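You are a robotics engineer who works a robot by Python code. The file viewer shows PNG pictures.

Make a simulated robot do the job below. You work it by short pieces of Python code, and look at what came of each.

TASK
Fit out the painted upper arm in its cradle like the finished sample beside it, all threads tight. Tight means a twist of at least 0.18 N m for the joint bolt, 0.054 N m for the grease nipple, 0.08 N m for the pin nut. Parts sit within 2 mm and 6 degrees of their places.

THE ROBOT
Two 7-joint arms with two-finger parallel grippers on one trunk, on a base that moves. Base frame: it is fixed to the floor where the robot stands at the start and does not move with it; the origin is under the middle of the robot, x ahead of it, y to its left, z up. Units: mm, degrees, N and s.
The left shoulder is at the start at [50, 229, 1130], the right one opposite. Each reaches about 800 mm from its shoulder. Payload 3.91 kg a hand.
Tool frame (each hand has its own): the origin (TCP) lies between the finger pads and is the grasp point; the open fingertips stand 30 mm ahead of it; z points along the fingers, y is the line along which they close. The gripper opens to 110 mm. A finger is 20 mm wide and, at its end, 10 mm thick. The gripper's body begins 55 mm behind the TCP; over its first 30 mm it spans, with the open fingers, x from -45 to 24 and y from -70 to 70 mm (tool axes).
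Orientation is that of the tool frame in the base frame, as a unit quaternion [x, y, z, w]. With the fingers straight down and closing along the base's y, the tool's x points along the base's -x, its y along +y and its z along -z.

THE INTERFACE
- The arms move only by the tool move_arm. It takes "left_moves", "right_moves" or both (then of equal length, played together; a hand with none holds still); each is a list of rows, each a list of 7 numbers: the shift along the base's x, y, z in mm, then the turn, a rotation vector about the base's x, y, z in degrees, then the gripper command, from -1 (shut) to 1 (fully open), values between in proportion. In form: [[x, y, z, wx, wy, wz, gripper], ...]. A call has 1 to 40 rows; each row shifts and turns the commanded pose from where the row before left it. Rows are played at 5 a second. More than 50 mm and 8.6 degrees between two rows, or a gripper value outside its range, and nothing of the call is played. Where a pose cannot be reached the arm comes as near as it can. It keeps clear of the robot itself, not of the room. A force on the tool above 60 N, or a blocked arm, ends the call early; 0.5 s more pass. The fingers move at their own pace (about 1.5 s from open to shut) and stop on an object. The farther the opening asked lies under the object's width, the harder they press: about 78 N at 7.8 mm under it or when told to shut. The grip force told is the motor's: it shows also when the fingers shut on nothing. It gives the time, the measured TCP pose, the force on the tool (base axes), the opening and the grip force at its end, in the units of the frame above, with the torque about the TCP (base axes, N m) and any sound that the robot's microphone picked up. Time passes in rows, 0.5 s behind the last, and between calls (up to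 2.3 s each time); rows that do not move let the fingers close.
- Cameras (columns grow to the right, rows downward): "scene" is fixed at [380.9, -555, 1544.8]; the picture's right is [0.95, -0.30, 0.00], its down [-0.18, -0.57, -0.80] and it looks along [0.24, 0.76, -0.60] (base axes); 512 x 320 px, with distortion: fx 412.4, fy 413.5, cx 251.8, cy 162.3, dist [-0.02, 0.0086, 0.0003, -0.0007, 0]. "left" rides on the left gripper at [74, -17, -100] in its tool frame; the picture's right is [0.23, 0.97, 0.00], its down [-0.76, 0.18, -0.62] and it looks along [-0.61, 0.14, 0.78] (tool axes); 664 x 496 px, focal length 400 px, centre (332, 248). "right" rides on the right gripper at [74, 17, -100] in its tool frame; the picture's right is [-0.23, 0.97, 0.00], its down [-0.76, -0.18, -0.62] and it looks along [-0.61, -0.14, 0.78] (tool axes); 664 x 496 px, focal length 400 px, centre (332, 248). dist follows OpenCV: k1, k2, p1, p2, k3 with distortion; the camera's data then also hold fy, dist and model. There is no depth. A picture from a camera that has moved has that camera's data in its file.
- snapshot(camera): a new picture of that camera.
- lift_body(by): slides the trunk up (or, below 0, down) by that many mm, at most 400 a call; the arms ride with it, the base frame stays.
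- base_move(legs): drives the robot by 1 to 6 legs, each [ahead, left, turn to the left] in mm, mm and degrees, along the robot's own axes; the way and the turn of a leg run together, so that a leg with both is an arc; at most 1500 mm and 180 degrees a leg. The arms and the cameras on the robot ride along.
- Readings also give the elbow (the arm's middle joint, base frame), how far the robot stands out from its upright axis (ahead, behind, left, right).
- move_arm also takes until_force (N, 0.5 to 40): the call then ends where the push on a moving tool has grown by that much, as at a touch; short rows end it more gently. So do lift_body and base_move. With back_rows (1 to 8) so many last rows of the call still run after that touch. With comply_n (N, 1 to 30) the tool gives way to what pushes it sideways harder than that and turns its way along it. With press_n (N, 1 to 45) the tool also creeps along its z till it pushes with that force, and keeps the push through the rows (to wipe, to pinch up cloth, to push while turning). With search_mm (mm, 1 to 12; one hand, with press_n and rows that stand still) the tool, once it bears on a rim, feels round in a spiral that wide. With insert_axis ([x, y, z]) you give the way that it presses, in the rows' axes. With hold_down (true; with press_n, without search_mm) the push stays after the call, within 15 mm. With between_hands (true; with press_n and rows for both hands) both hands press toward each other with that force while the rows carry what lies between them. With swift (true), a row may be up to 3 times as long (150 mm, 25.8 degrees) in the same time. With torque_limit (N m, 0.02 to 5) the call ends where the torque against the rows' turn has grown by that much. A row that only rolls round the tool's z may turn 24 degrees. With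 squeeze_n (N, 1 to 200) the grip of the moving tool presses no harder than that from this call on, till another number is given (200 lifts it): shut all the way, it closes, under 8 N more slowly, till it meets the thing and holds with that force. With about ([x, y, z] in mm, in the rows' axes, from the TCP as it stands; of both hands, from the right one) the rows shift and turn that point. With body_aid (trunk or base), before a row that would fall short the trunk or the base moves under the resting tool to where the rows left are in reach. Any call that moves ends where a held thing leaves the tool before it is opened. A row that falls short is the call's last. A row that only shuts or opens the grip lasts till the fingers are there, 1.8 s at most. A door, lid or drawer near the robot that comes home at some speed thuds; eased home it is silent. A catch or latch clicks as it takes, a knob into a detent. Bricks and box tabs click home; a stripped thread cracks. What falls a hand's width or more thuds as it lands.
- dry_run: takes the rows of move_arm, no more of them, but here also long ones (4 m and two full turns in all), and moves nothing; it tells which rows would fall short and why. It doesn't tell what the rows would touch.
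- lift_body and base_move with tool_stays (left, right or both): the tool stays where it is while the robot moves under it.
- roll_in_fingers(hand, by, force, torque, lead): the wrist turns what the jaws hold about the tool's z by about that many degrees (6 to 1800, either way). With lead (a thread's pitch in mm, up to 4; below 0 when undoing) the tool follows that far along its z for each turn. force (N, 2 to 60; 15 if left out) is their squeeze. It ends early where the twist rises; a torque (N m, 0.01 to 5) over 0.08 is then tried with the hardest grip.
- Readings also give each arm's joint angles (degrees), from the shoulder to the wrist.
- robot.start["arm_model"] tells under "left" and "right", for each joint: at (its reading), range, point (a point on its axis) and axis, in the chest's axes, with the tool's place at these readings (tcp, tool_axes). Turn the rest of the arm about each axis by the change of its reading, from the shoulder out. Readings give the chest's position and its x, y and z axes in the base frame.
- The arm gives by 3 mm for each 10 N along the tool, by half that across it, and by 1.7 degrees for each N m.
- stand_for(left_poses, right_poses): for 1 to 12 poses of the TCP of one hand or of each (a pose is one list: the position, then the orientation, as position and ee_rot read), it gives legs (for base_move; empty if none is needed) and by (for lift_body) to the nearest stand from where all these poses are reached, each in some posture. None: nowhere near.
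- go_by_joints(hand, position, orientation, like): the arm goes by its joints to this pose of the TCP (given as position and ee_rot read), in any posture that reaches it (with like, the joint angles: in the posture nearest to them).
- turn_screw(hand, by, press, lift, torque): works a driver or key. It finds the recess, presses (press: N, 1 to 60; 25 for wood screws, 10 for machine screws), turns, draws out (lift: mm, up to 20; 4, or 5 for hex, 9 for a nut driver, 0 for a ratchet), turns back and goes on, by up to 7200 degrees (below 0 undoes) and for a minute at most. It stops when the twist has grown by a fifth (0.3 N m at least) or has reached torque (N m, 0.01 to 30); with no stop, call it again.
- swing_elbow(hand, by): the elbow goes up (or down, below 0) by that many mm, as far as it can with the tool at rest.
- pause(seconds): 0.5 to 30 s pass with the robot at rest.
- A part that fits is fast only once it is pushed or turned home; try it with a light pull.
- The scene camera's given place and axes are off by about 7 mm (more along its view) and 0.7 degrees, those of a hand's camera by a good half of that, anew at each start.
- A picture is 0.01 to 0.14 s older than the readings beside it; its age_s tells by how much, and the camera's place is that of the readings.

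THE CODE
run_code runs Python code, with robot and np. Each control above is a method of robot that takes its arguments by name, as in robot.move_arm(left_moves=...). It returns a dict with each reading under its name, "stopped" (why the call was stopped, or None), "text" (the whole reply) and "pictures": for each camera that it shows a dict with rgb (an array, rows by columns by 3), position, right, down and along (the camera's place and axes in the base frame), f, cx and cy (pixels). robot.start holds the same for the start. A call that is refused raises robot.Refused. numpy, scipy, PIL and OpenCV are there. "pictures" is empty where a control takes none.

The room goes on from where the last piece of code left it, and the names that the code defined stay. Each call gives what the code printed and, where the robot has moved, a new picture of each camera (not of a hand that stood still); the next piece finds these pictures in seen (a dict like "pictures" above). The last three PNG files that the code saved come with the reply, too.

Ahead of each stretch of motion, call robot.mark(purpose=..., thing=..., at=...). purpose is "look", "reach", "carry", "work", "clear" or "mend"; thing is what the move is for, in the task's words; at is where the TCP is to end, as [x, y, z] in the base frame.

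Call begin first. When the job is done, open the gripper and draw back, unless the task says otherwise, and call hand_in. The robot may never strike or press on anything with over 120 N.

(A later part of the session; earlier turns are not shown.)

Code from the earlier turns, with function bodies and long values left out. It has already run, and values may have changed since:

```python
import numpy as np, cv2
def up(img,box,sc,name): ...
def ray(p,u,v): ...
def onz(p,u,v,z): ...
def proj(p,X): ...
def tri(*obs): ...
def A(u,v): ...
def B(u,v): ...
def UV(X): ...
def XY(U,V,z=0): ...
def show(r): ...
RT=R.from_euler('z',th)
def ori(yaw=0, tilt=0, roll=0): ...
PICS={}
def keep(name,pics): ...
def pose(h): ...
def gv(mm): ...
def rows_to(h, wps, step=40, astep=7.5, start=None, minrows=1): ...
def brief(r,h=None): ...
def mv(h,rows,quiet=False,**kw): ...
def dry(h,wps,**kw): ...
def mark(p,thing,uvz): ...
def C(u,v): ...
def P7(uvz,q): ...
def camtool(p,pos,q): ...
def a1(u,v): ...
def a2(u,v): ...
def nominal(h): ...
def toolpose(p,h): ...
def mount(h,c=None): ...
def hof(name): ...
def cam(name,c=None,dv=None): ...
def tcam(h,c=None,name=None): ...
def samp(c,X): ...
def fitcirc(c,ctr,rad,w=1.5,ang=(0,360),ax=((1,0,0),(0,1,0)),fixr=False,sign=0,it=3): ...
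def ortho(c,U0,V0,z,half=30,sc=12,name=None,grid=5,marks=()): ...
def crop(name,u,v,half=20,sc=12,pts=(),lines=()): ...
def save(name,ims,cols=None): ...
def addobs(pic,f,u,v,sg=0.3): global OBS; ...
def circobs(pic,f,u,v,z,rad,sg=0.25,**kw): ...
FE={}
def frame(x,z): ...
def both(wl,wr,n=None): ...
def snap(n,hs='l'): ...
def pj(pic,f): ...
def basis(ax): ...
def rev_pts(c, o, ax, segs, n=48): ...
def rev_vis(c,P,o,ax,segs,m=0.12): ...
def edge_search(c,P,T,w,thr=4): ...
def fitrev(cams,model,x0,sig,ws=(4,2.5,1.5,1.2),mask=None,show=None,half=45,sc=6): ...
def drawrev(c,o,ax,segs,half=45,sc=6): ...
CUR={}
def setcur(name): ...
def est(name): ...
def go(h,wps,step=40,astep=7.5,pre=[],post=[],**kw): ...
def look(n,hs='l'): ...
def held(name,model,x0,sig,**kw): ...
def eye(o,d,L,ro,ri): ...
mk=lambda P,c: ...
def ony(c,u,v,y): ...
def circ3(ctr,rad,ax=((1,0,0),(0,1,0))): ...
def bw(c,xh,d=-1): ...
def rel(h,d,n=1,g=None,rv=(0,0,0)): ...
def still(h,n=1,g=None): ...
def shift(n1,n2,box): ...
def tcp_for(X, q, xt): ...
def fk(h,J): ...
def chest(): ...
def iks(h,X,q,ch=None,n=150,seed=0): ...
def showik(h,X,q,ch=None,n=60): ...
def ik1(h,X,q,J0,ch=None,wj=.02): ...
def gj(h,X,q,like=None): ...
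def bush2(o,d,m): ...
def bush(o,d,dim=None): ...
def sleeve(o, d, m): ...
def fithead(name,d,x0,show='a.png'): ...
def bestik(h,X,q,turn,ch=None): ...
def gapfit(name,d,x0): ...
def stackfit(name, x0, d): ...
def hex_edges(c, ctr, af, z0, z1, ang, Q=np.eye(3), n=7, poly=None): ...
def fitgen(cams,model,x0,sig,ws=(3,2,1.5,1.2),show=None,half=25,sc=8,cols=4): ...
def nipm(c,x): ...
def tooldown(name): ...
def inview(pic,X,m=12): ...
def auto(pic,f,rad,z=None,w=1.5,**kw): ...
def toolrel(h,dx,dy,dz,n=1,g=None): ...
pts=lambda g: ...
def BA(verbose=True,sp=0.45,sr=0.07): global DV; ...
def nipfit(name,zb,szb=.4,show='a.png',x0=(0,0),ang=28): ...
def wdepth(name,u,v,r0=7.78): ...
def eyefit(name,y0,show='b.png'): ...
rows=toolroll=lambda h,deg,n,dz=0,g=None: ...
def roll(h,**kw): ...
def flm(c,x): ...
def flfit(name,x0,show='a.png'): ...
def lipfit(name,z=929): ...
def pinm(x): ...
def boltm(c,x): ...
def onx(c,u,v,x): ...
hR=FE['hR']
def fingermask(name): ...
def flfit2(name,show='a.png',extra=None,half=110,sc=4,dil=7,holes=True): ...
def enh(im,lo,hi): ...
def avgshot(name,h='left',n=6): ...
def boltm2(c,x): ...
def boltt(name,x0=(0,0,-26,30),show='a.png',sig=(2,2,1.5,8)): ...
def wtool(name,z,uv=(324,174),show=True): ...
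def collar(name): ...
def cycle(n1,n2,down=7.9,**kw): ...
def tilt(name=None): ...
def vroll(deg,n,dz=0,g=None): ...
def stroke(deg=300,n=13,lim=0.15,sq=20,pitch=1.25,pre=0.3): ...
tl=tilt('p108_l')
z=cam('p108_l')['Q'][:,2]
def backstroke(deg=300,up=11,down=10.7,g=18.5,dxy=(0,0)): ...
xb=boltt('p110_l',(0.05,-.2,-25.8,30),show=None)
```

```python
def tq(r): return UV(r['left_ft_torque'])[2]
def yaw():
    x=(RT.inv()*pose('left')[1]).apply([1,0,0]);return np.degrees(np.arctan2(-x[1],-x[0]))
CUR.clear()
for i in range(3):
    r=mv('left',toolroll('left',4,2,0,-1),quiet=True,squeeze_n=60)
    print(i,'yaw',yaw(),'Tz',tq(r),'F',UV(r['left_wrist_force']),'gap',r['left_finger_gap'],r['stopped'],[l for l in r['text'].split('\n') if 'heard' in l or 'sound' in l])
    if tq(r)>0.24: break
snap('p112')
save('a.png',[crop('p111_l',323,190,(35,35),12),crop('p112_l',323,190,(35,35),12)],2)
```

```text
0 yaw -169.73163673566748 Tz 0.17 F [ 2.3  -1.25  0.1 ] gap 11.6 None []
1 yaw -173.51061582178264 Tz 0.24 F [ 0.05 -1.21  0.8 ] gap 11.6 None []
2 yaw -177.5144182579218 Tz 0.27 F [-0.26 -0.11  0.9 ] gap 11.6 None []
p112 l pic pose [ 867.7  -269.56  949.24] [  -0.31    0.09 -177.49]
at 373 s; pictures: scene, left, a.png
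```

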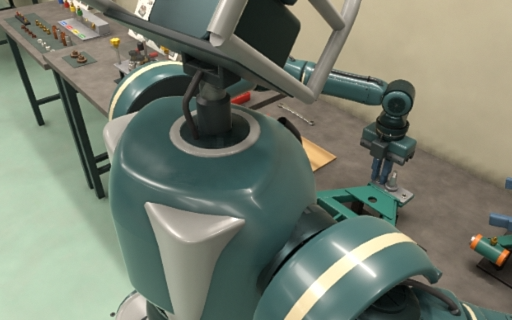

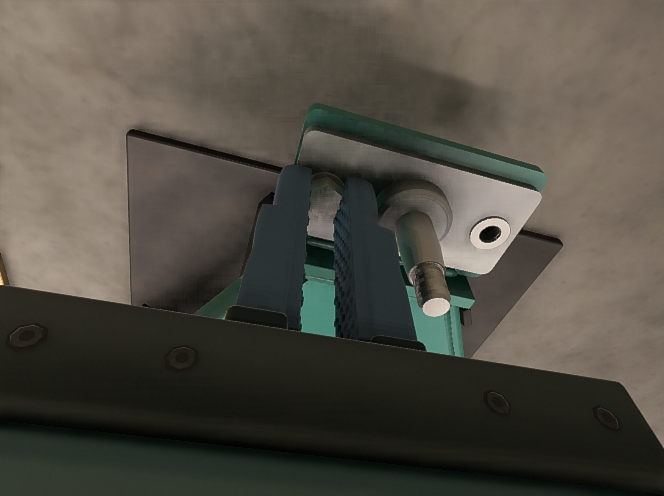

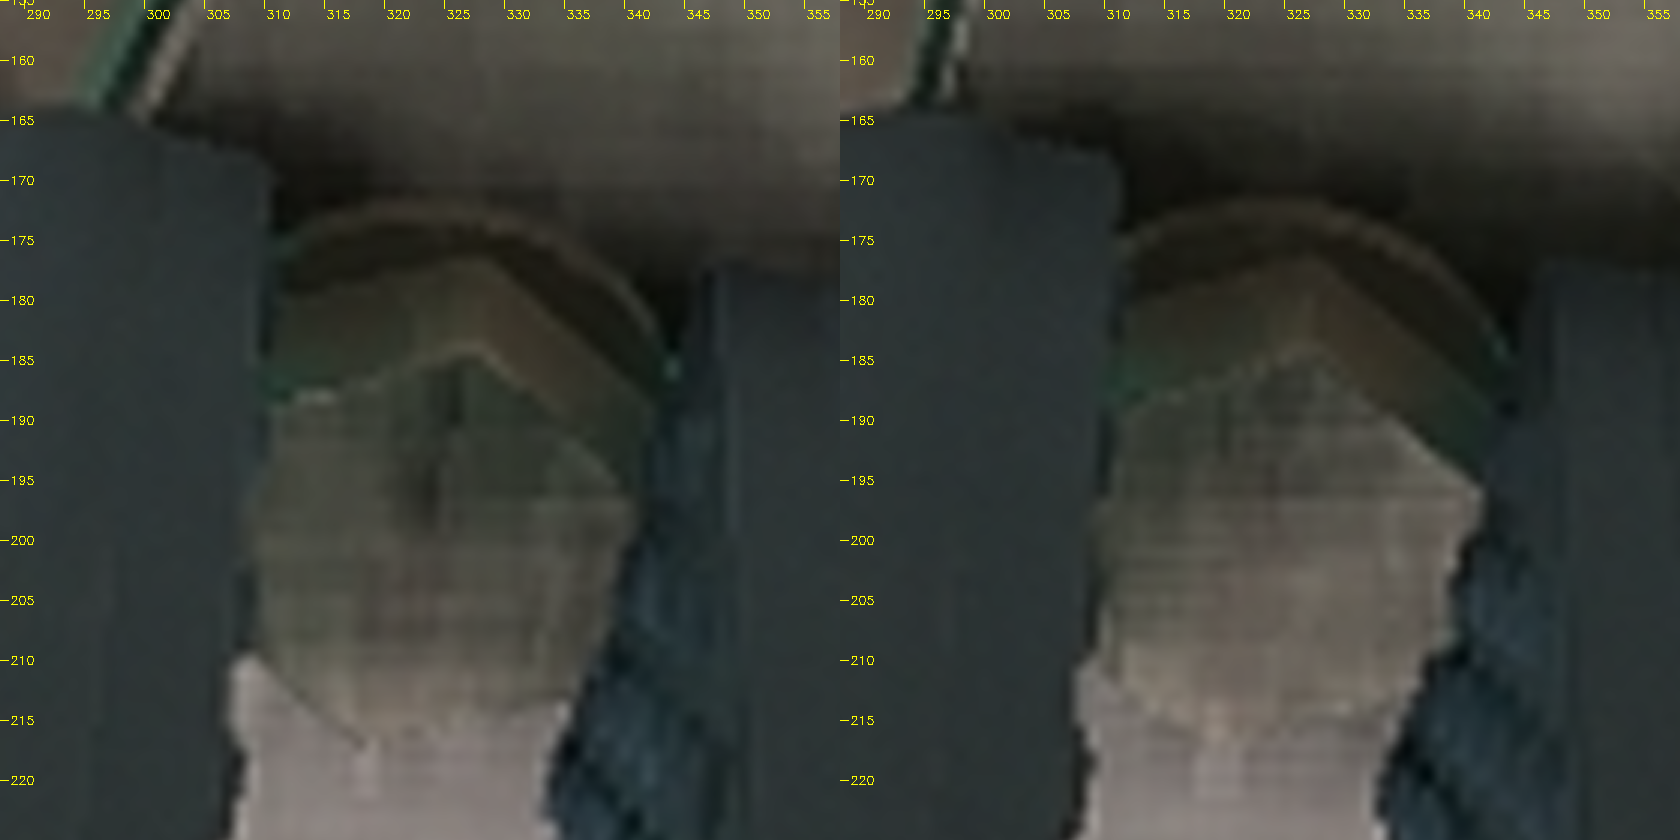

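```python
b2=FE['bolt2']
mark('clear','joint bolt',(867.7,-266,1005))
CUR.clear();G=gv(16.5)
r=mv('left',still('left',2,G)+rel('left',(0,0,5),1,G)+rel('left',(0,0,10),1,G)+rel('left',(0,3,20),1,G),quiet=True)
look('p113')
mark('reach','joint bolt',(b2[0],b2[1],893))
r=go('left',[((850,-215,1005),ori(-150),gv(23),30),((790,-90,1000),ori(-85),gv(23),30),((b2[0],b2[1],950),ori(-32),gv(23),30),((b2[0],b2[1],905),ori(-30),gv(23),15)],astep=8.4)
look('p114')
xb=fitgen([cam('p114_l')],boltm2,[b2[0],b2[1],867.6,0],[2,2,.3,10],show='a.png',half=35,sc=12)
save('b.png',PICS['p113_l']['rgb'])
```

```text
p113 l pic pose [ 866.61 -268.85  986.42] [  -0.18   -0.34 -178.  ]
left UVz [733.38  14.63 903.5 ] rotvec [ -0.11   0.02 -29.91] F [-0.37 -0.39  0.1 ] T [ 0.01  0.01 -0.01] gap 22.6 gf 0.0 elbow [ 512.22  195.45 1179.8 ] J [68.1, 83.2, -87.4, 117.6, 78.7, -74.2, 13.1]
t 379.4 stopped None chest [ 340.66 -320.45 1199.4 ]
  > left joints allow a turn about the tool's z of: [180.0, -150.0]
p114 l pic pose [733.65  12.41 904.49] [ -0.17   0.01 -29.9 ]
fit [732.58  12.87 867.86  -0.02] med 0.16 n 93
at 379 s; pictures: scene, left, a.png, b.png
```

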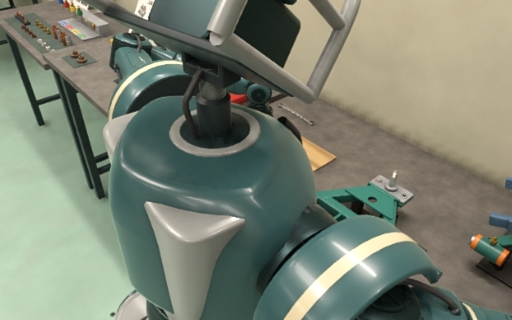

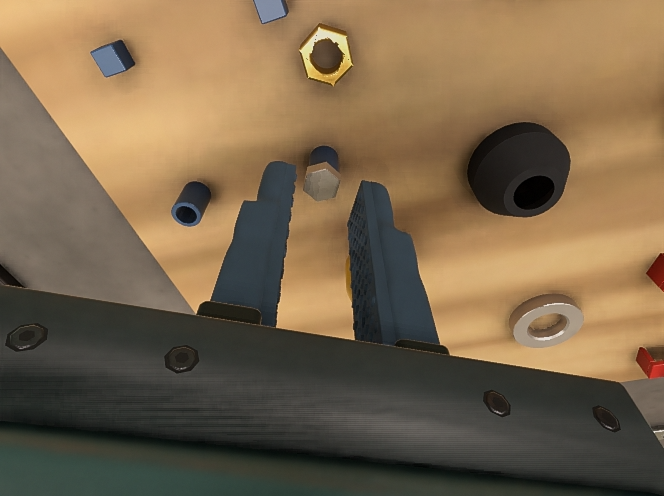

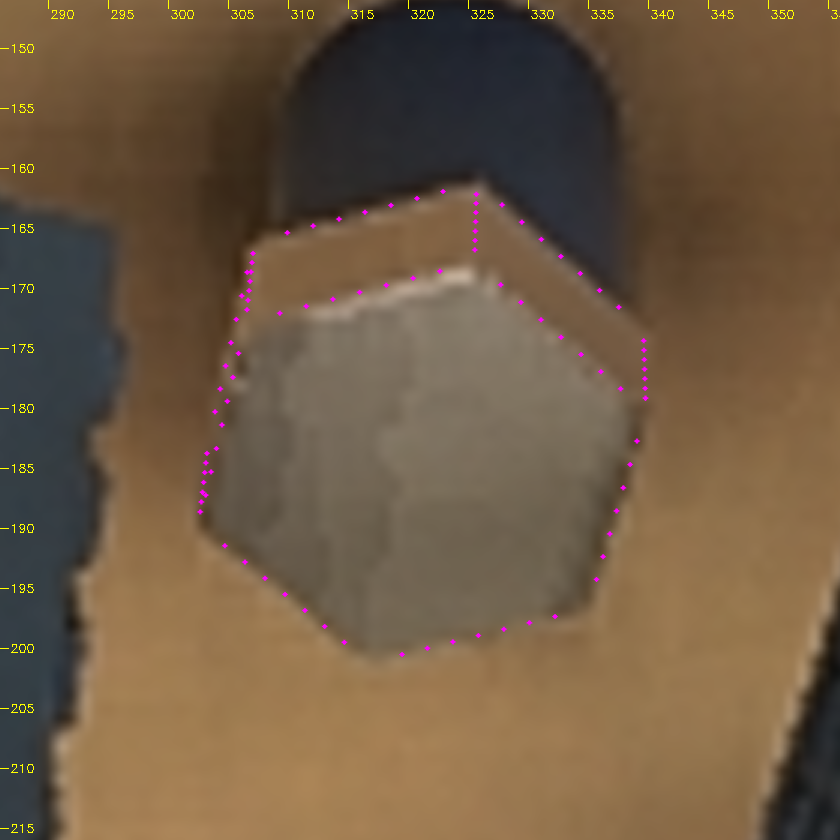

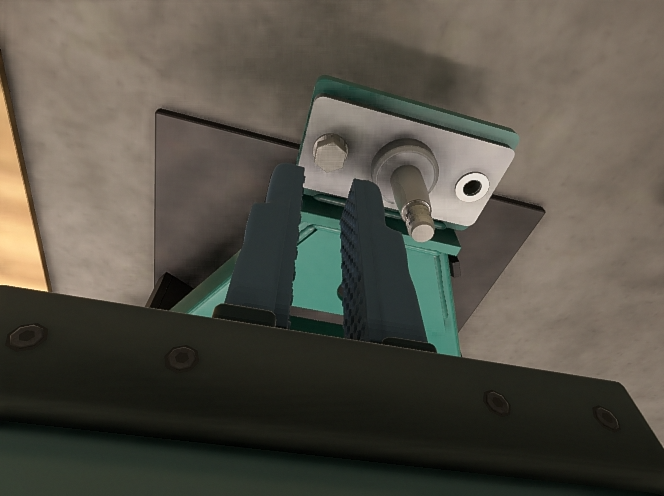

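```python
CUR.clear()
r=mv('left',rel('left',(-0.7,-0.4,-7.5),2,gv(22.6))+rel('left',(0,0,-3.3),2,gv(22.6)))
look('p115')
xb=boltt('p115_l',(0,0,-25.8,30),sig=(2,2,.7,8))
```

```text
left UVz [733.82  13.06 894.7 ] rotvec [ -0.11   0.02 -30.02] F [ 0.63 -0.58 -0.2 ] T [0.03 0.01 0.  ] gap 22.6 gf 0.1 elbow [ 511.07  196.35 1177.6 ] J [66.9, 82.5, -88.0, 117.0, 77.7, -72.7, 13.4]
t 380.4 stopped None chest [ 340.76 -320.49 1199.4 ]
  > left joints allow a turn about the tool's z of: [180.0, -150.0]
p115 l pic pose [734.21  12.91 894.08] [ -0.19  -0.05 -29.99]
fit [  1.5    0.37 -25.65  30.57] med 0.14 n 94
at 380 s; pictures: scene, left, a.png
```

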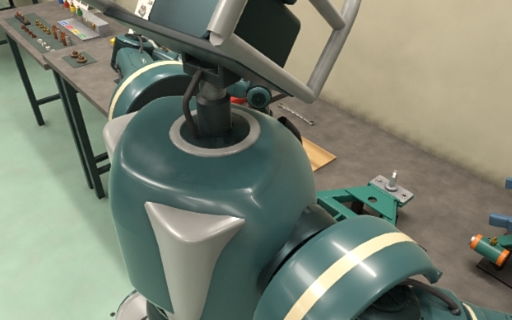

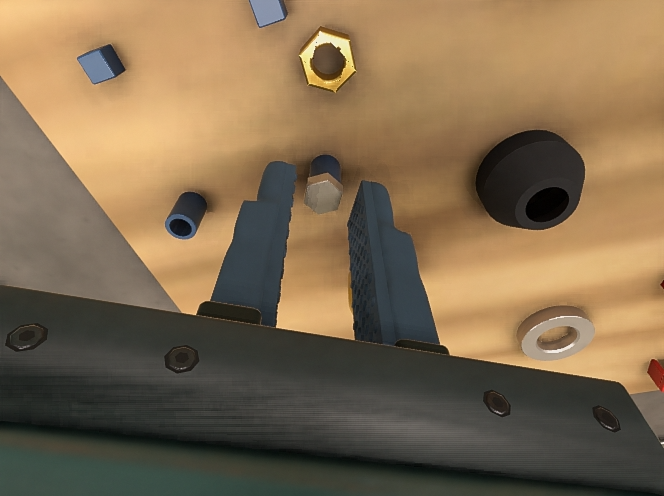

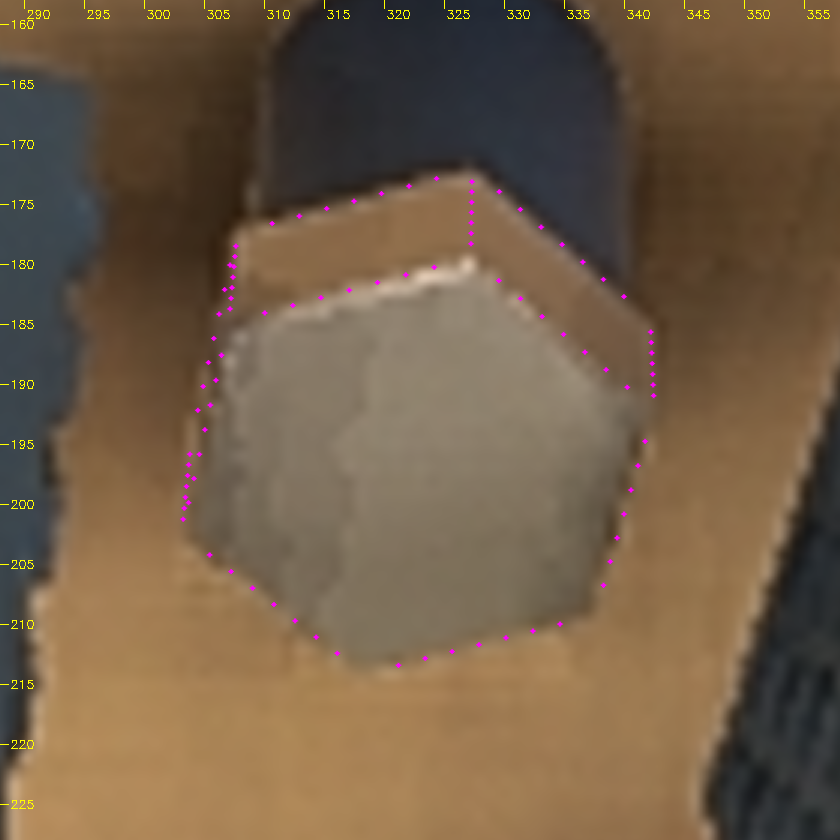

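```python
CUR.clear()
r=mv('left',toolrel('left',1.1,-0.2,0.8,2),quiet=True)
r=mv('left',still('left',1,-1),squeeze_n=35)
look('p116')
xb=boltt('p116_l',(0,0,-25.8,30),sig=(2,2,.7,8),show='b.png')
assert 11<r['left_finger_gap']<13
mark('carry','joint bolt',(867.9,-341.0,954))
P=cam('p116_l')['P']
r=go('left',[((P[0],P[1],915),ori(-30),-1,7.5),((P[0]+1,P[1]-4,950),ori(-26),-1,17),((765,-120,1015),ori(15),-1,35),((850,-310,1032),ori(68),-1,35),((867.9,-341,1015),ori(75),-1,20),((867.9,-341,992),ori(75),-1,15),((867.9,-341,973),ori(75),-1,9)],astep=8.4)
look('p117','lr')
c=cam('p117_l')
save('a.png',crop('p117_l',323,175,(40,40),11,lines=[proj(c,circ3([hR[0],hR[1],919.4],4.4)),proj(c,circ3([hR[0],hR[1],919.4],7.95))]))
```

```text
left UVz [733.51  13.07 891.6 ] rotvec [ -0.11   0.02 -30.02] F [0.3  0.74 0.2 ] T [-0.01  0.01  0.  ] gap 11.9 gf 30.2 elbow [ 512.54  197.59 1180.2 ] J [66.7, 82.8, -88.1, 117.1, 77.5, -72.5, 13.4]
t 382.2 stopped None chest [ 340.76 -320.49 1199.4 ]
  > left_mean force: [-0.25, -0.13, -0.01]
  > right_mean force: [-0.01, 0.02, 0.17]
  > left joints allow a turn about the tool's z of: [180.0, -150.0]
p116 l pic pose [733.29  14.36 894.01] [ -0.15  -0.   -30.03]
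fit [ -0.96  -0.35 -25.54  28.3 ] med 0.19 n 78
left UVz [ 866.65 -341.31  970.9 ] rotvec [ 0.07 -0.27 74.65] F [0.04 0.09 0.1 ] T [0.02 0.01 0.02] gap 11.8 gf 29.8 elbow [ 726.43  -74.12 1163.7 ] J [83.0, 15.3, -86.4, 74.6, 82.8, -90.2, 141.1]
t 387.5 stopped None chest [ 342.17 -319.66 1200.2 ]
  > left joints allow a turn about the tool's z of: [310.0, -30.0]
p117 l pic pose [ 866.88 -341.55  971.62] [ 0.09 -0.3  74.74]
p117 r pic pose [ 841.09 -550.93 1060.05] [ 50.81  62.5  -66.61]
at 388 s; pictures: scene, left, b.png, a.png
```

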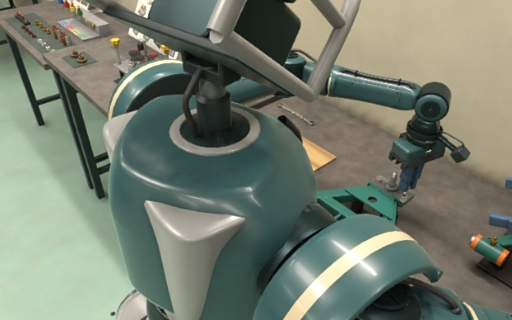

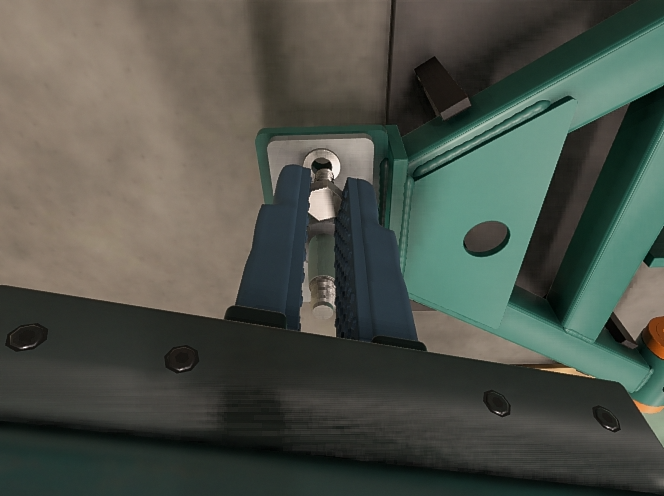

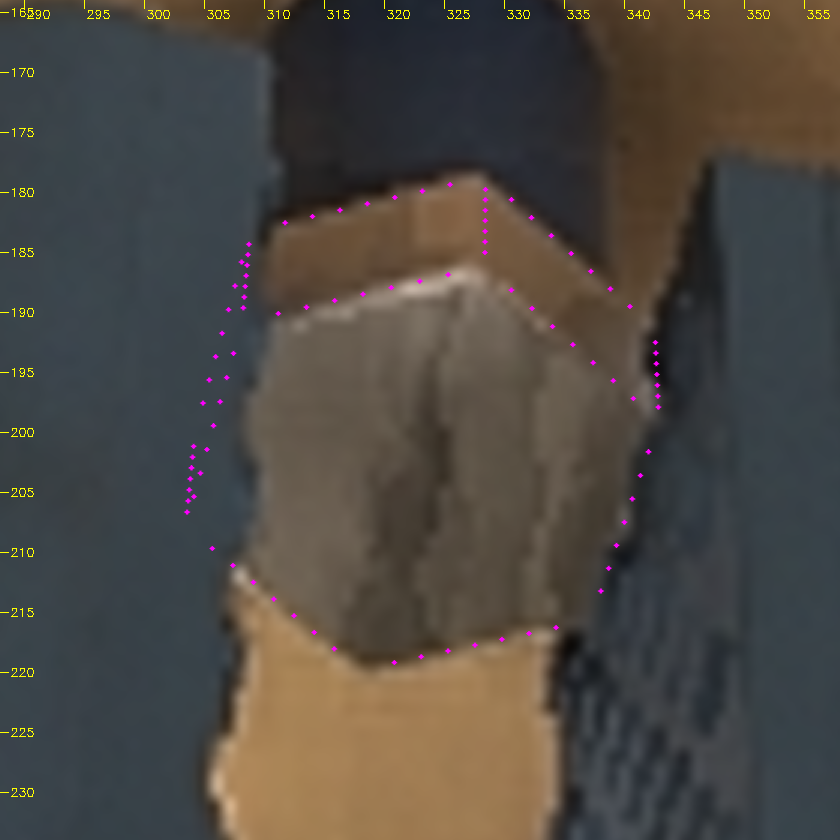

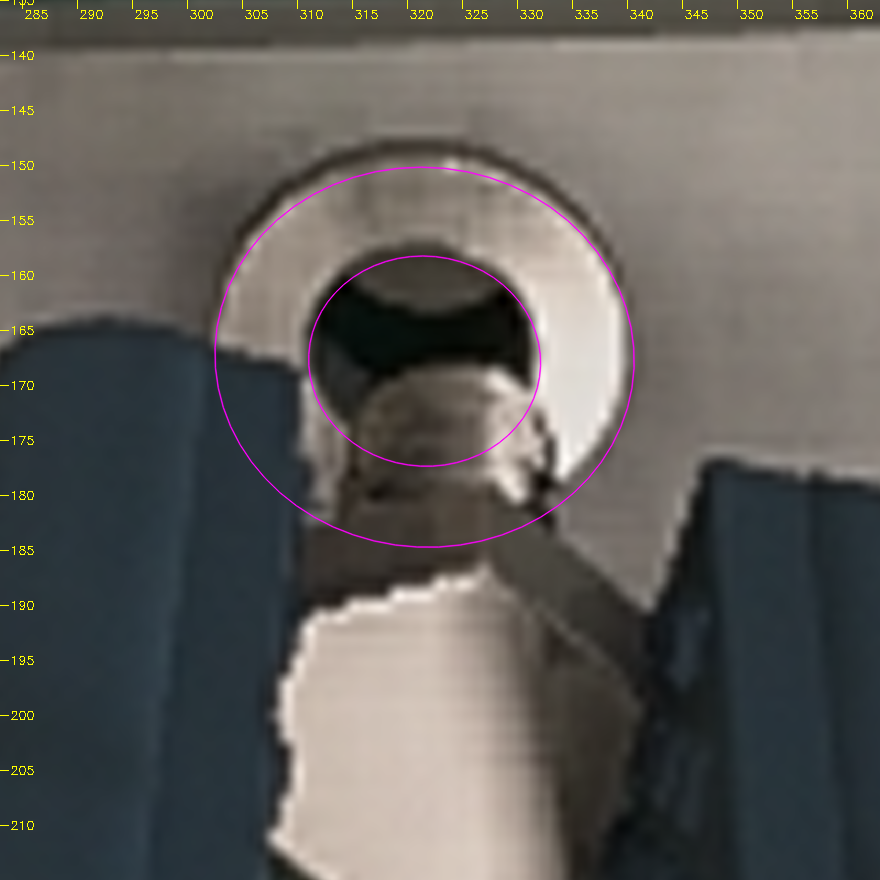

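```python
t=tooldown('p117_l');c=cam('p117_l')
tipT=onz(t,323.7,176.3,-45.3);print('tip tool',tipT)
tip=c['P']+c['Q']@(tipT*[1,-1,-1]);print('tip',tip)
X,rr,e=fitcirc(c,onz(c,321,166.3,919.2),7.8,w=.8,ang=(150,390),sign=-1);print('washer',X,rr,e)
X2,rr,e=fitcirc(c,onz(c,321,166.3,919.2),4.3,w=.7,ang=(170,370),sign=1);print('bore',X2,rr,e)
print(flfit2('p117_l',show=None,extra=[(322,185,26),(322,260,30),(322,300,20)],holes=False))
cr=cam('p117_r');uv=proj(cr,tip)[0]
save('a.png',[crop('p117_r',uv[0],uv[1],(30,30),14),crop('p117_r',uv[0],uv[1],(30,30),14,lines=[proj(cr,circ3(tip,3.8)),proj(cr,circ3(X,7.8))])],2)
```

```text
tip tool [ -0.43  -0.21 -45.3 ]
tip [ 866.81 -340.78  925.96]
washer [ 867.91 -341.67  919.2 ] 7.742318228509713 0.05144406869040008
bore [ 867.94 -341.64  919.2 ] 4.357940855865994 0.044717115085020964
fit [ 868.06 -305.6   916.3     0.18   -0.32   -0.5    10.45] med 0.09 n 77
[ 868.06 -305.6   916.3     0.18   -0.32   -0.5    10.45]
at 388 s; pictures: a.png
```

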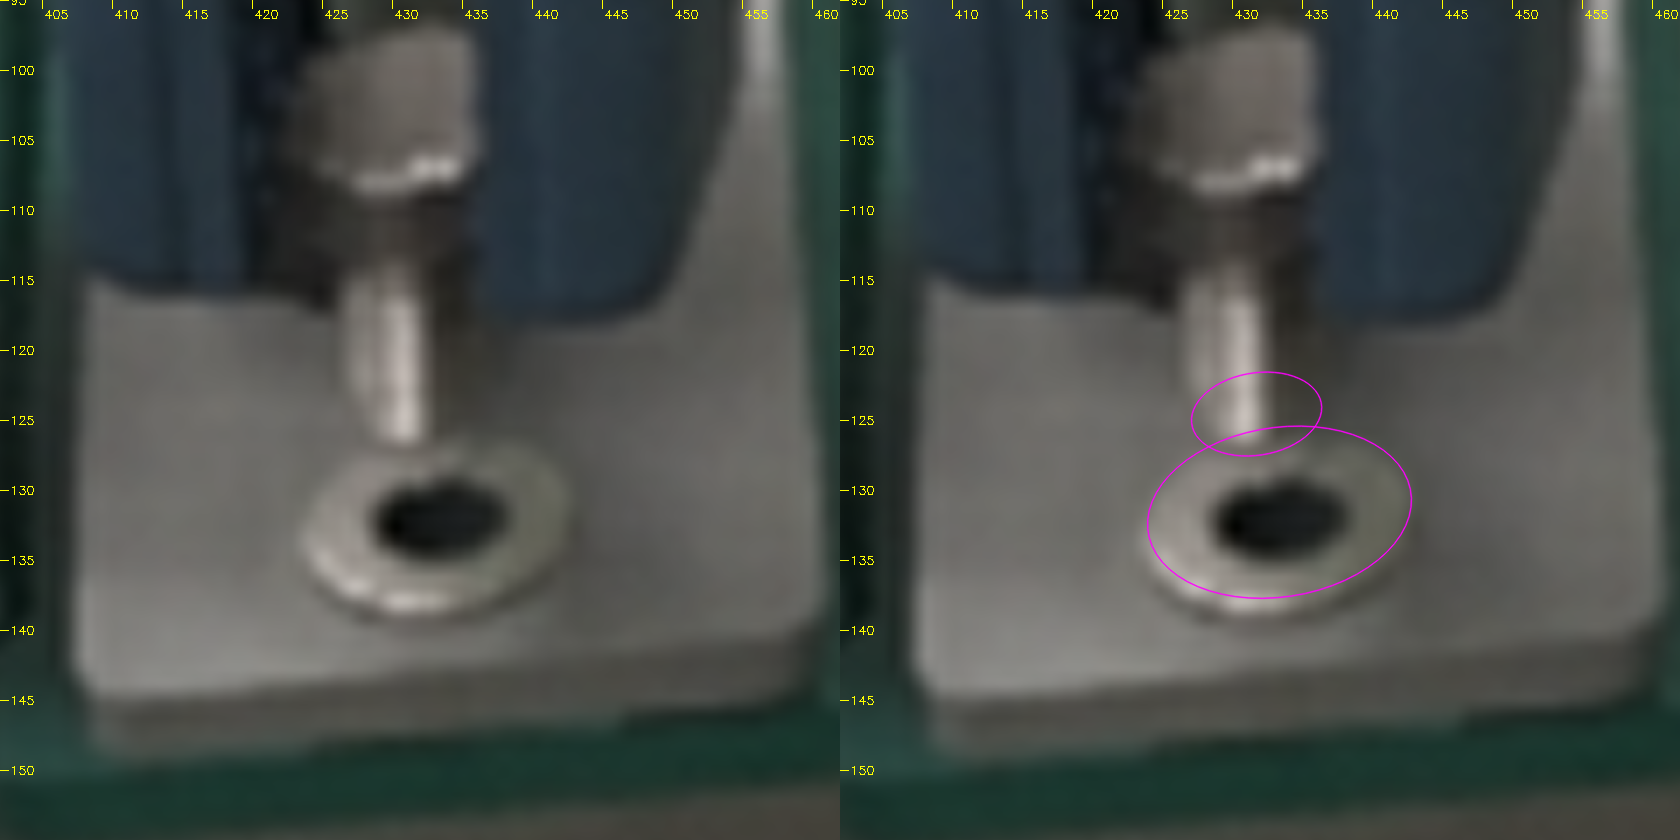

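```python
CUR.clear()
r=mv('left',rel('left',(0.7,-0.1,-4),2)+rel('left',(0,0,-2.5),2))
look('p118','lr')
X=wtool('p118_l',-47,(323,173))
```

```text
left UVz [ 866.93 -340.88  965.8 ] rotvec [ 0.07 -0.27 74.65] F [ 0.18 -0.61 -0.9 ] T [0.01 0.02 0.01] gap 11.8 gf 29.3 elbow [ 725.03  -76.25 1166.2 ] J [82.4, 15.1, -86.6, 74.2, 82.3, -89.6, 140.9]
t 388.6 stopped None chest [ 342.08 -319.62 1200.2 ]
  > left joints allow a turn about the tool's z of: [310.0, -30.0]
p118 l pic pose [ 866.54 -341.61  966.96] [ 0.11 -0.32 74.81]
p118 r pic pose [ 841.1  -550.92 1059.96] [ 50.81  62.5  -66.62]
washer in tool [ -0.97   0.44 -47.  ] 0.06623268481101396 px [321.93 175.1 ]
at 389 s; pictures: scene, left, a.png
```

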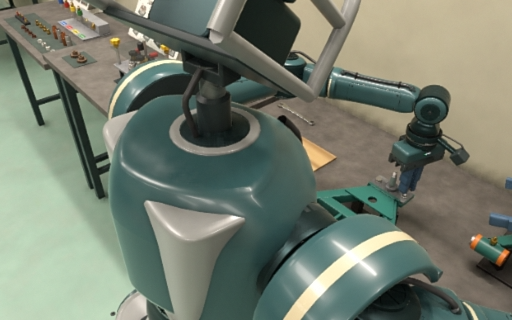

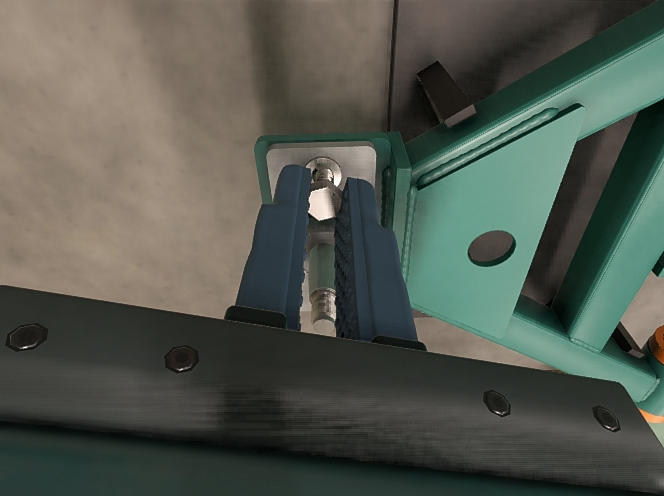

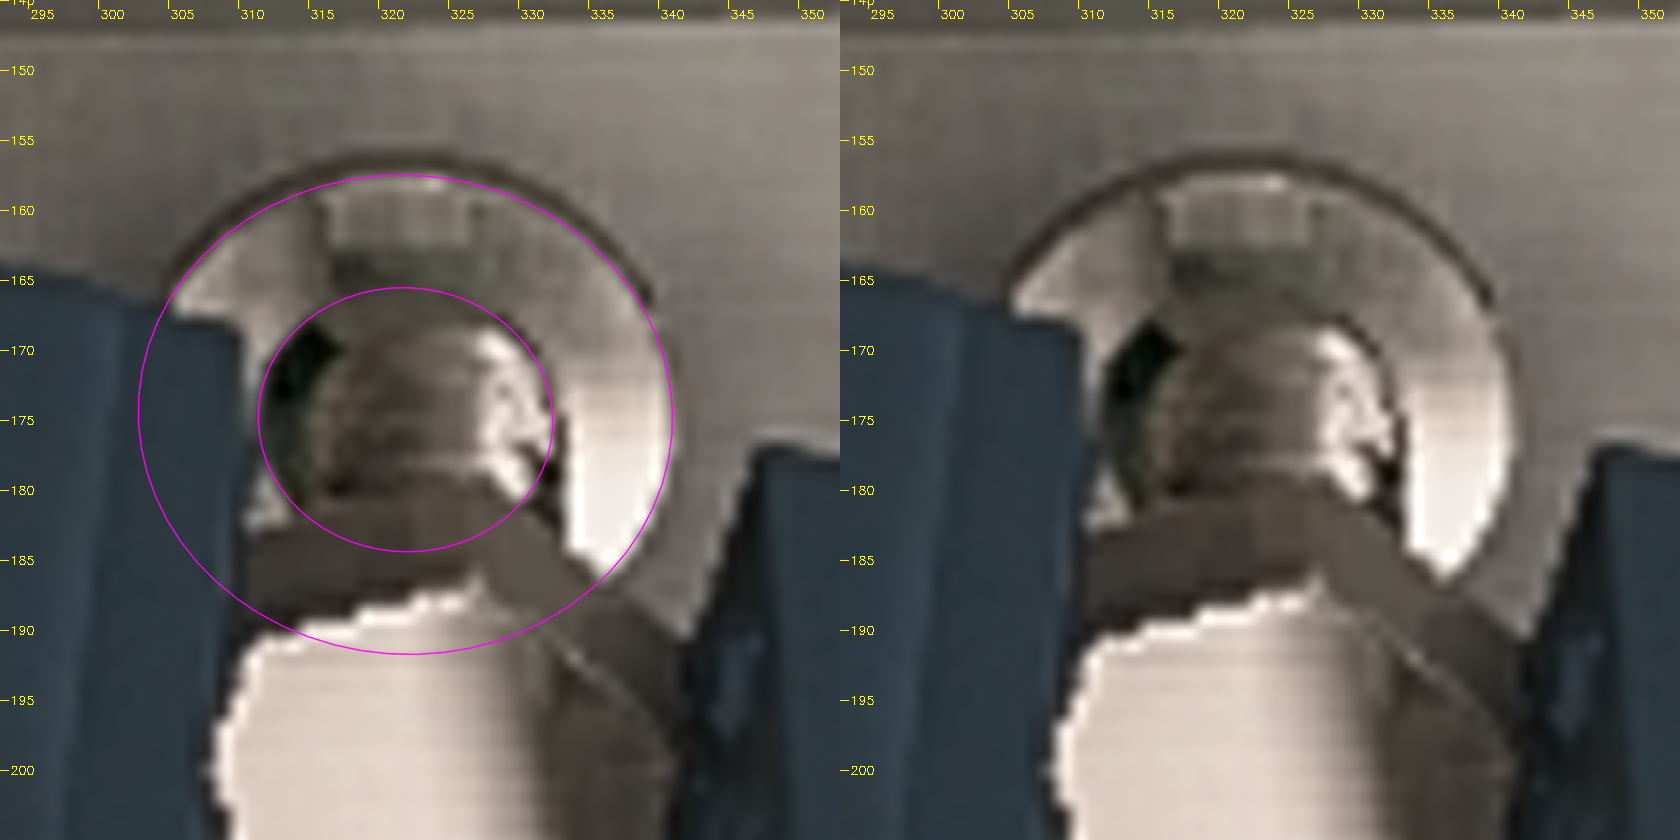

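```python
CUR.clear()
r=mv('left',rel('left',(0.5,0.05,-0.3),1)+rel('left',(0,0,-16),16),until_force=3)
look('p119','lr')
save('a.png',[crop('p119_l',323,175,(40,40),11),crop('p119_r',432,125,(40,40),11)],2)
```

```text
left UVz [ 866.95 -340.03  951.7 ] rotvec [ 0.07 -0.27 74.65] F [-0.67 -0.05  0.4 ] T [ 0.02 -0.03  0.05] gap 11.8 gf 30.5 elbow [ 726.86  -77.86 1154.4 ] J [81.1, 15.2, -87.0, 73.9, 81.3, -88.5, 140.5]
t 392.1 stopped stopped in row 15 (left hand): the force on the tool changed by as much as was asked; the commanded pose now lies on the row's line, as far along as the tool got chest [ 342.08 -319.62 1200.2 ]
  > left joints allow a turn about the tool's z of: [310.0, -30.0]
  > stopped in row 15 (left hand): the force on the tool changed by as much as was asked; the commanded pose now lies on the row's line, as far along as the tool got
p119 l pic pose [ 868.7  -340.03  951.97] [ 0.21 -0.34 74.7 ]
p119 r pic pose [ 841.1  -550.93 1060.05] [ 50.81  62.5  -66.62]
at 392 s; pictures: scene, left, a.png
```

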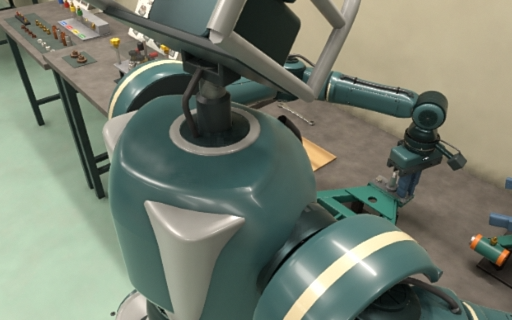

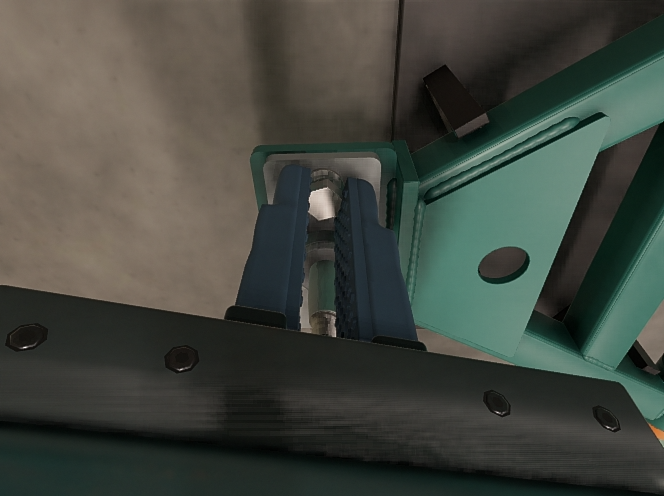

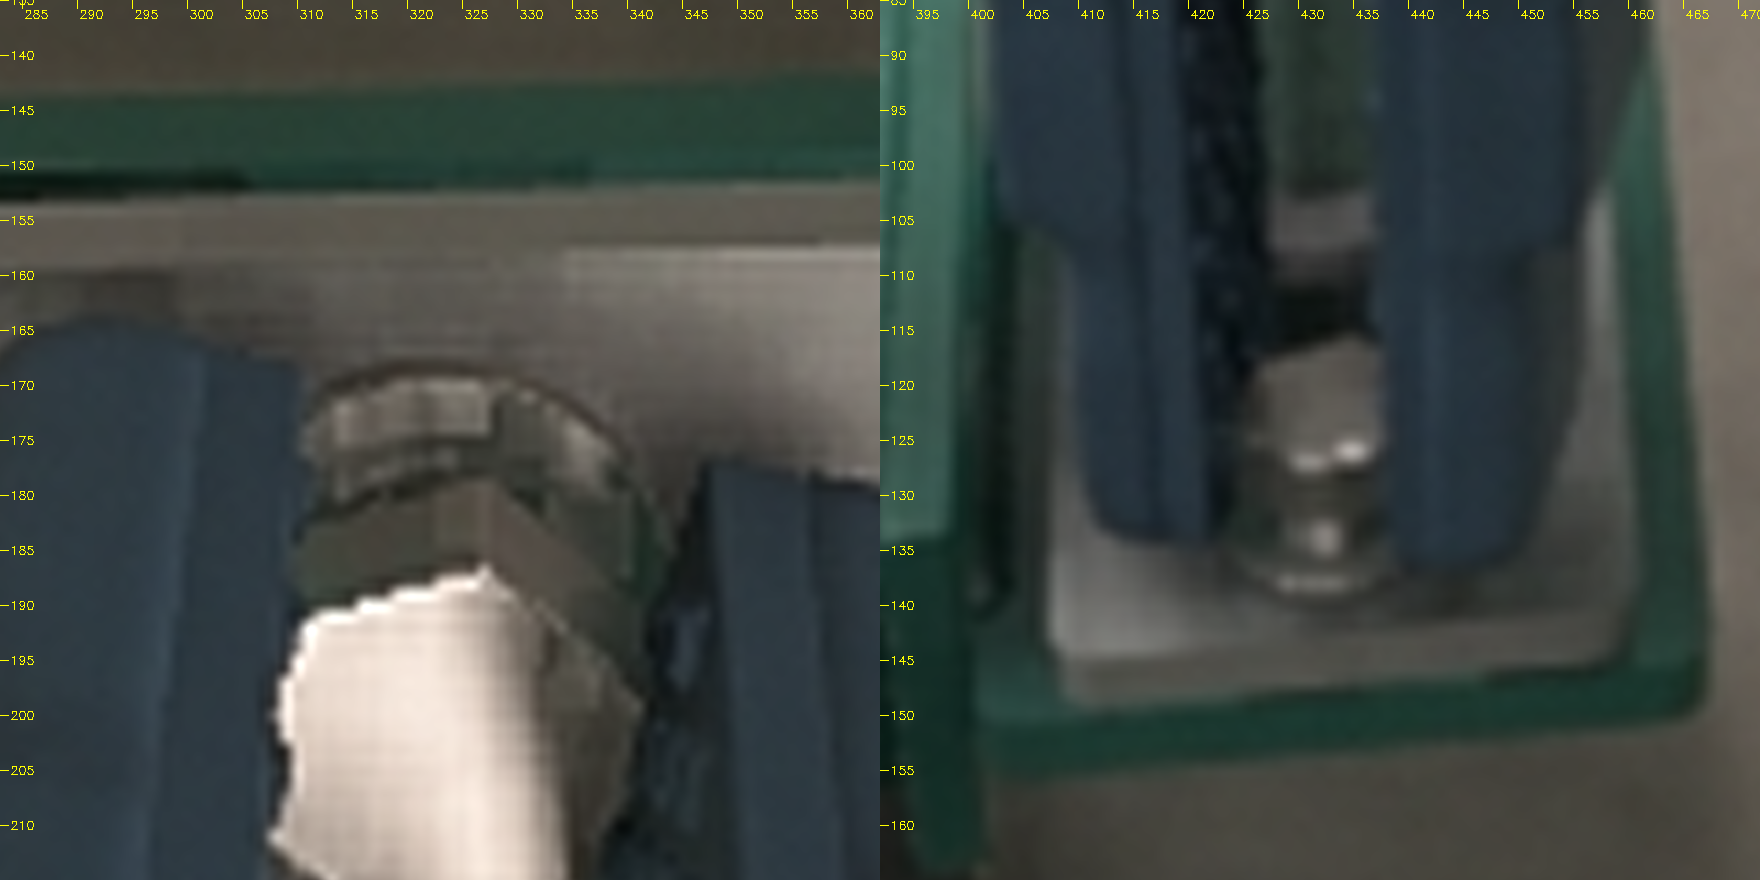

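```python
mark('work','joint bolt',(868,-341,949.5))
CUR.clear()
ab=pose('left')[1].apply([-0.65,0.2,0]);print(ab)
r=mv('left',toolrel('left',0,0,0.8,1)+vroll(300,13,1.04),torque_limit=0.2,about=[float(a) for a in ab])
look('p120','lr')
if not r['stopped']:
    r=backstroke(up=10,down=9)
    look('p121','lr');print(tilt('p121_l'))
    xb=boltt('p121_l',(0,0,-25.8,30),sig=(2,2,.7,8),show='b.png')
save('a.png',[crop('p120_l',323,190,(35,35),12),crop('p120_r',432,125,(35,35),12)],2)
```

```text
[-0.27  0.62  0.  ]
left UVz [ 868.12 -340.61  951.1 ] rotvec [  0.4   -0.23 134.82] F [-2.32  0.94  2.9 ] T [ 0.05  0.04 -0.01] gap 11.8 gf 30.2 elbow [ 730.17  -78.22 1175.5 ] J [84.9, 14.9, -93.5, 73.3, 86.7, -84.3, -159.3]
t 395.3 stopped None chest [ 341.85 -319.64 1203.  ]
  > left joints allow a turn about the tool's z of: [10.0, -330.0]
p120 l pic pose [ 867.76 -340.58  951.67] [  0.22  -0.25 134.88]
p120 r pic pose [ 840.72 -550.75 1060.32] [ 50.83  62.45 -66.6 ]
left UVz [ 867.45 -340.12  952.3 ] rotvec [ 0.39  0.05 75.06] F [ 0.83 -0.34  0.2 ] T [-0.02 -0.02  0.  ] gap 19.0 gf 0.0 elbow [ 726.16  -78.   1158.9 ] J [82.0, 14.9, -88.5, 73.2, 82.9, -87.6, 140.7]
t 399.5 stopped None chest [ 340.05 -320.09 1201.3 ]
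  > left joints allow a turn about the tool's z of: [310.0, -30.0]
p121 l pic pose [ 867.61 -340.76  953.06] [ 0.38  0.01 75.2 ]
p121 r pic pose [ 841.08 -550.92 1059.96] [ 50.81  62.51 -66.62]
[-0.27 -0.24 -0.  ]
fit [ -1.46  -0.87 -26.07  31.8 ] med 0.24 n 90
at 399 s; pictures: scene, left, b.png, a.png
```

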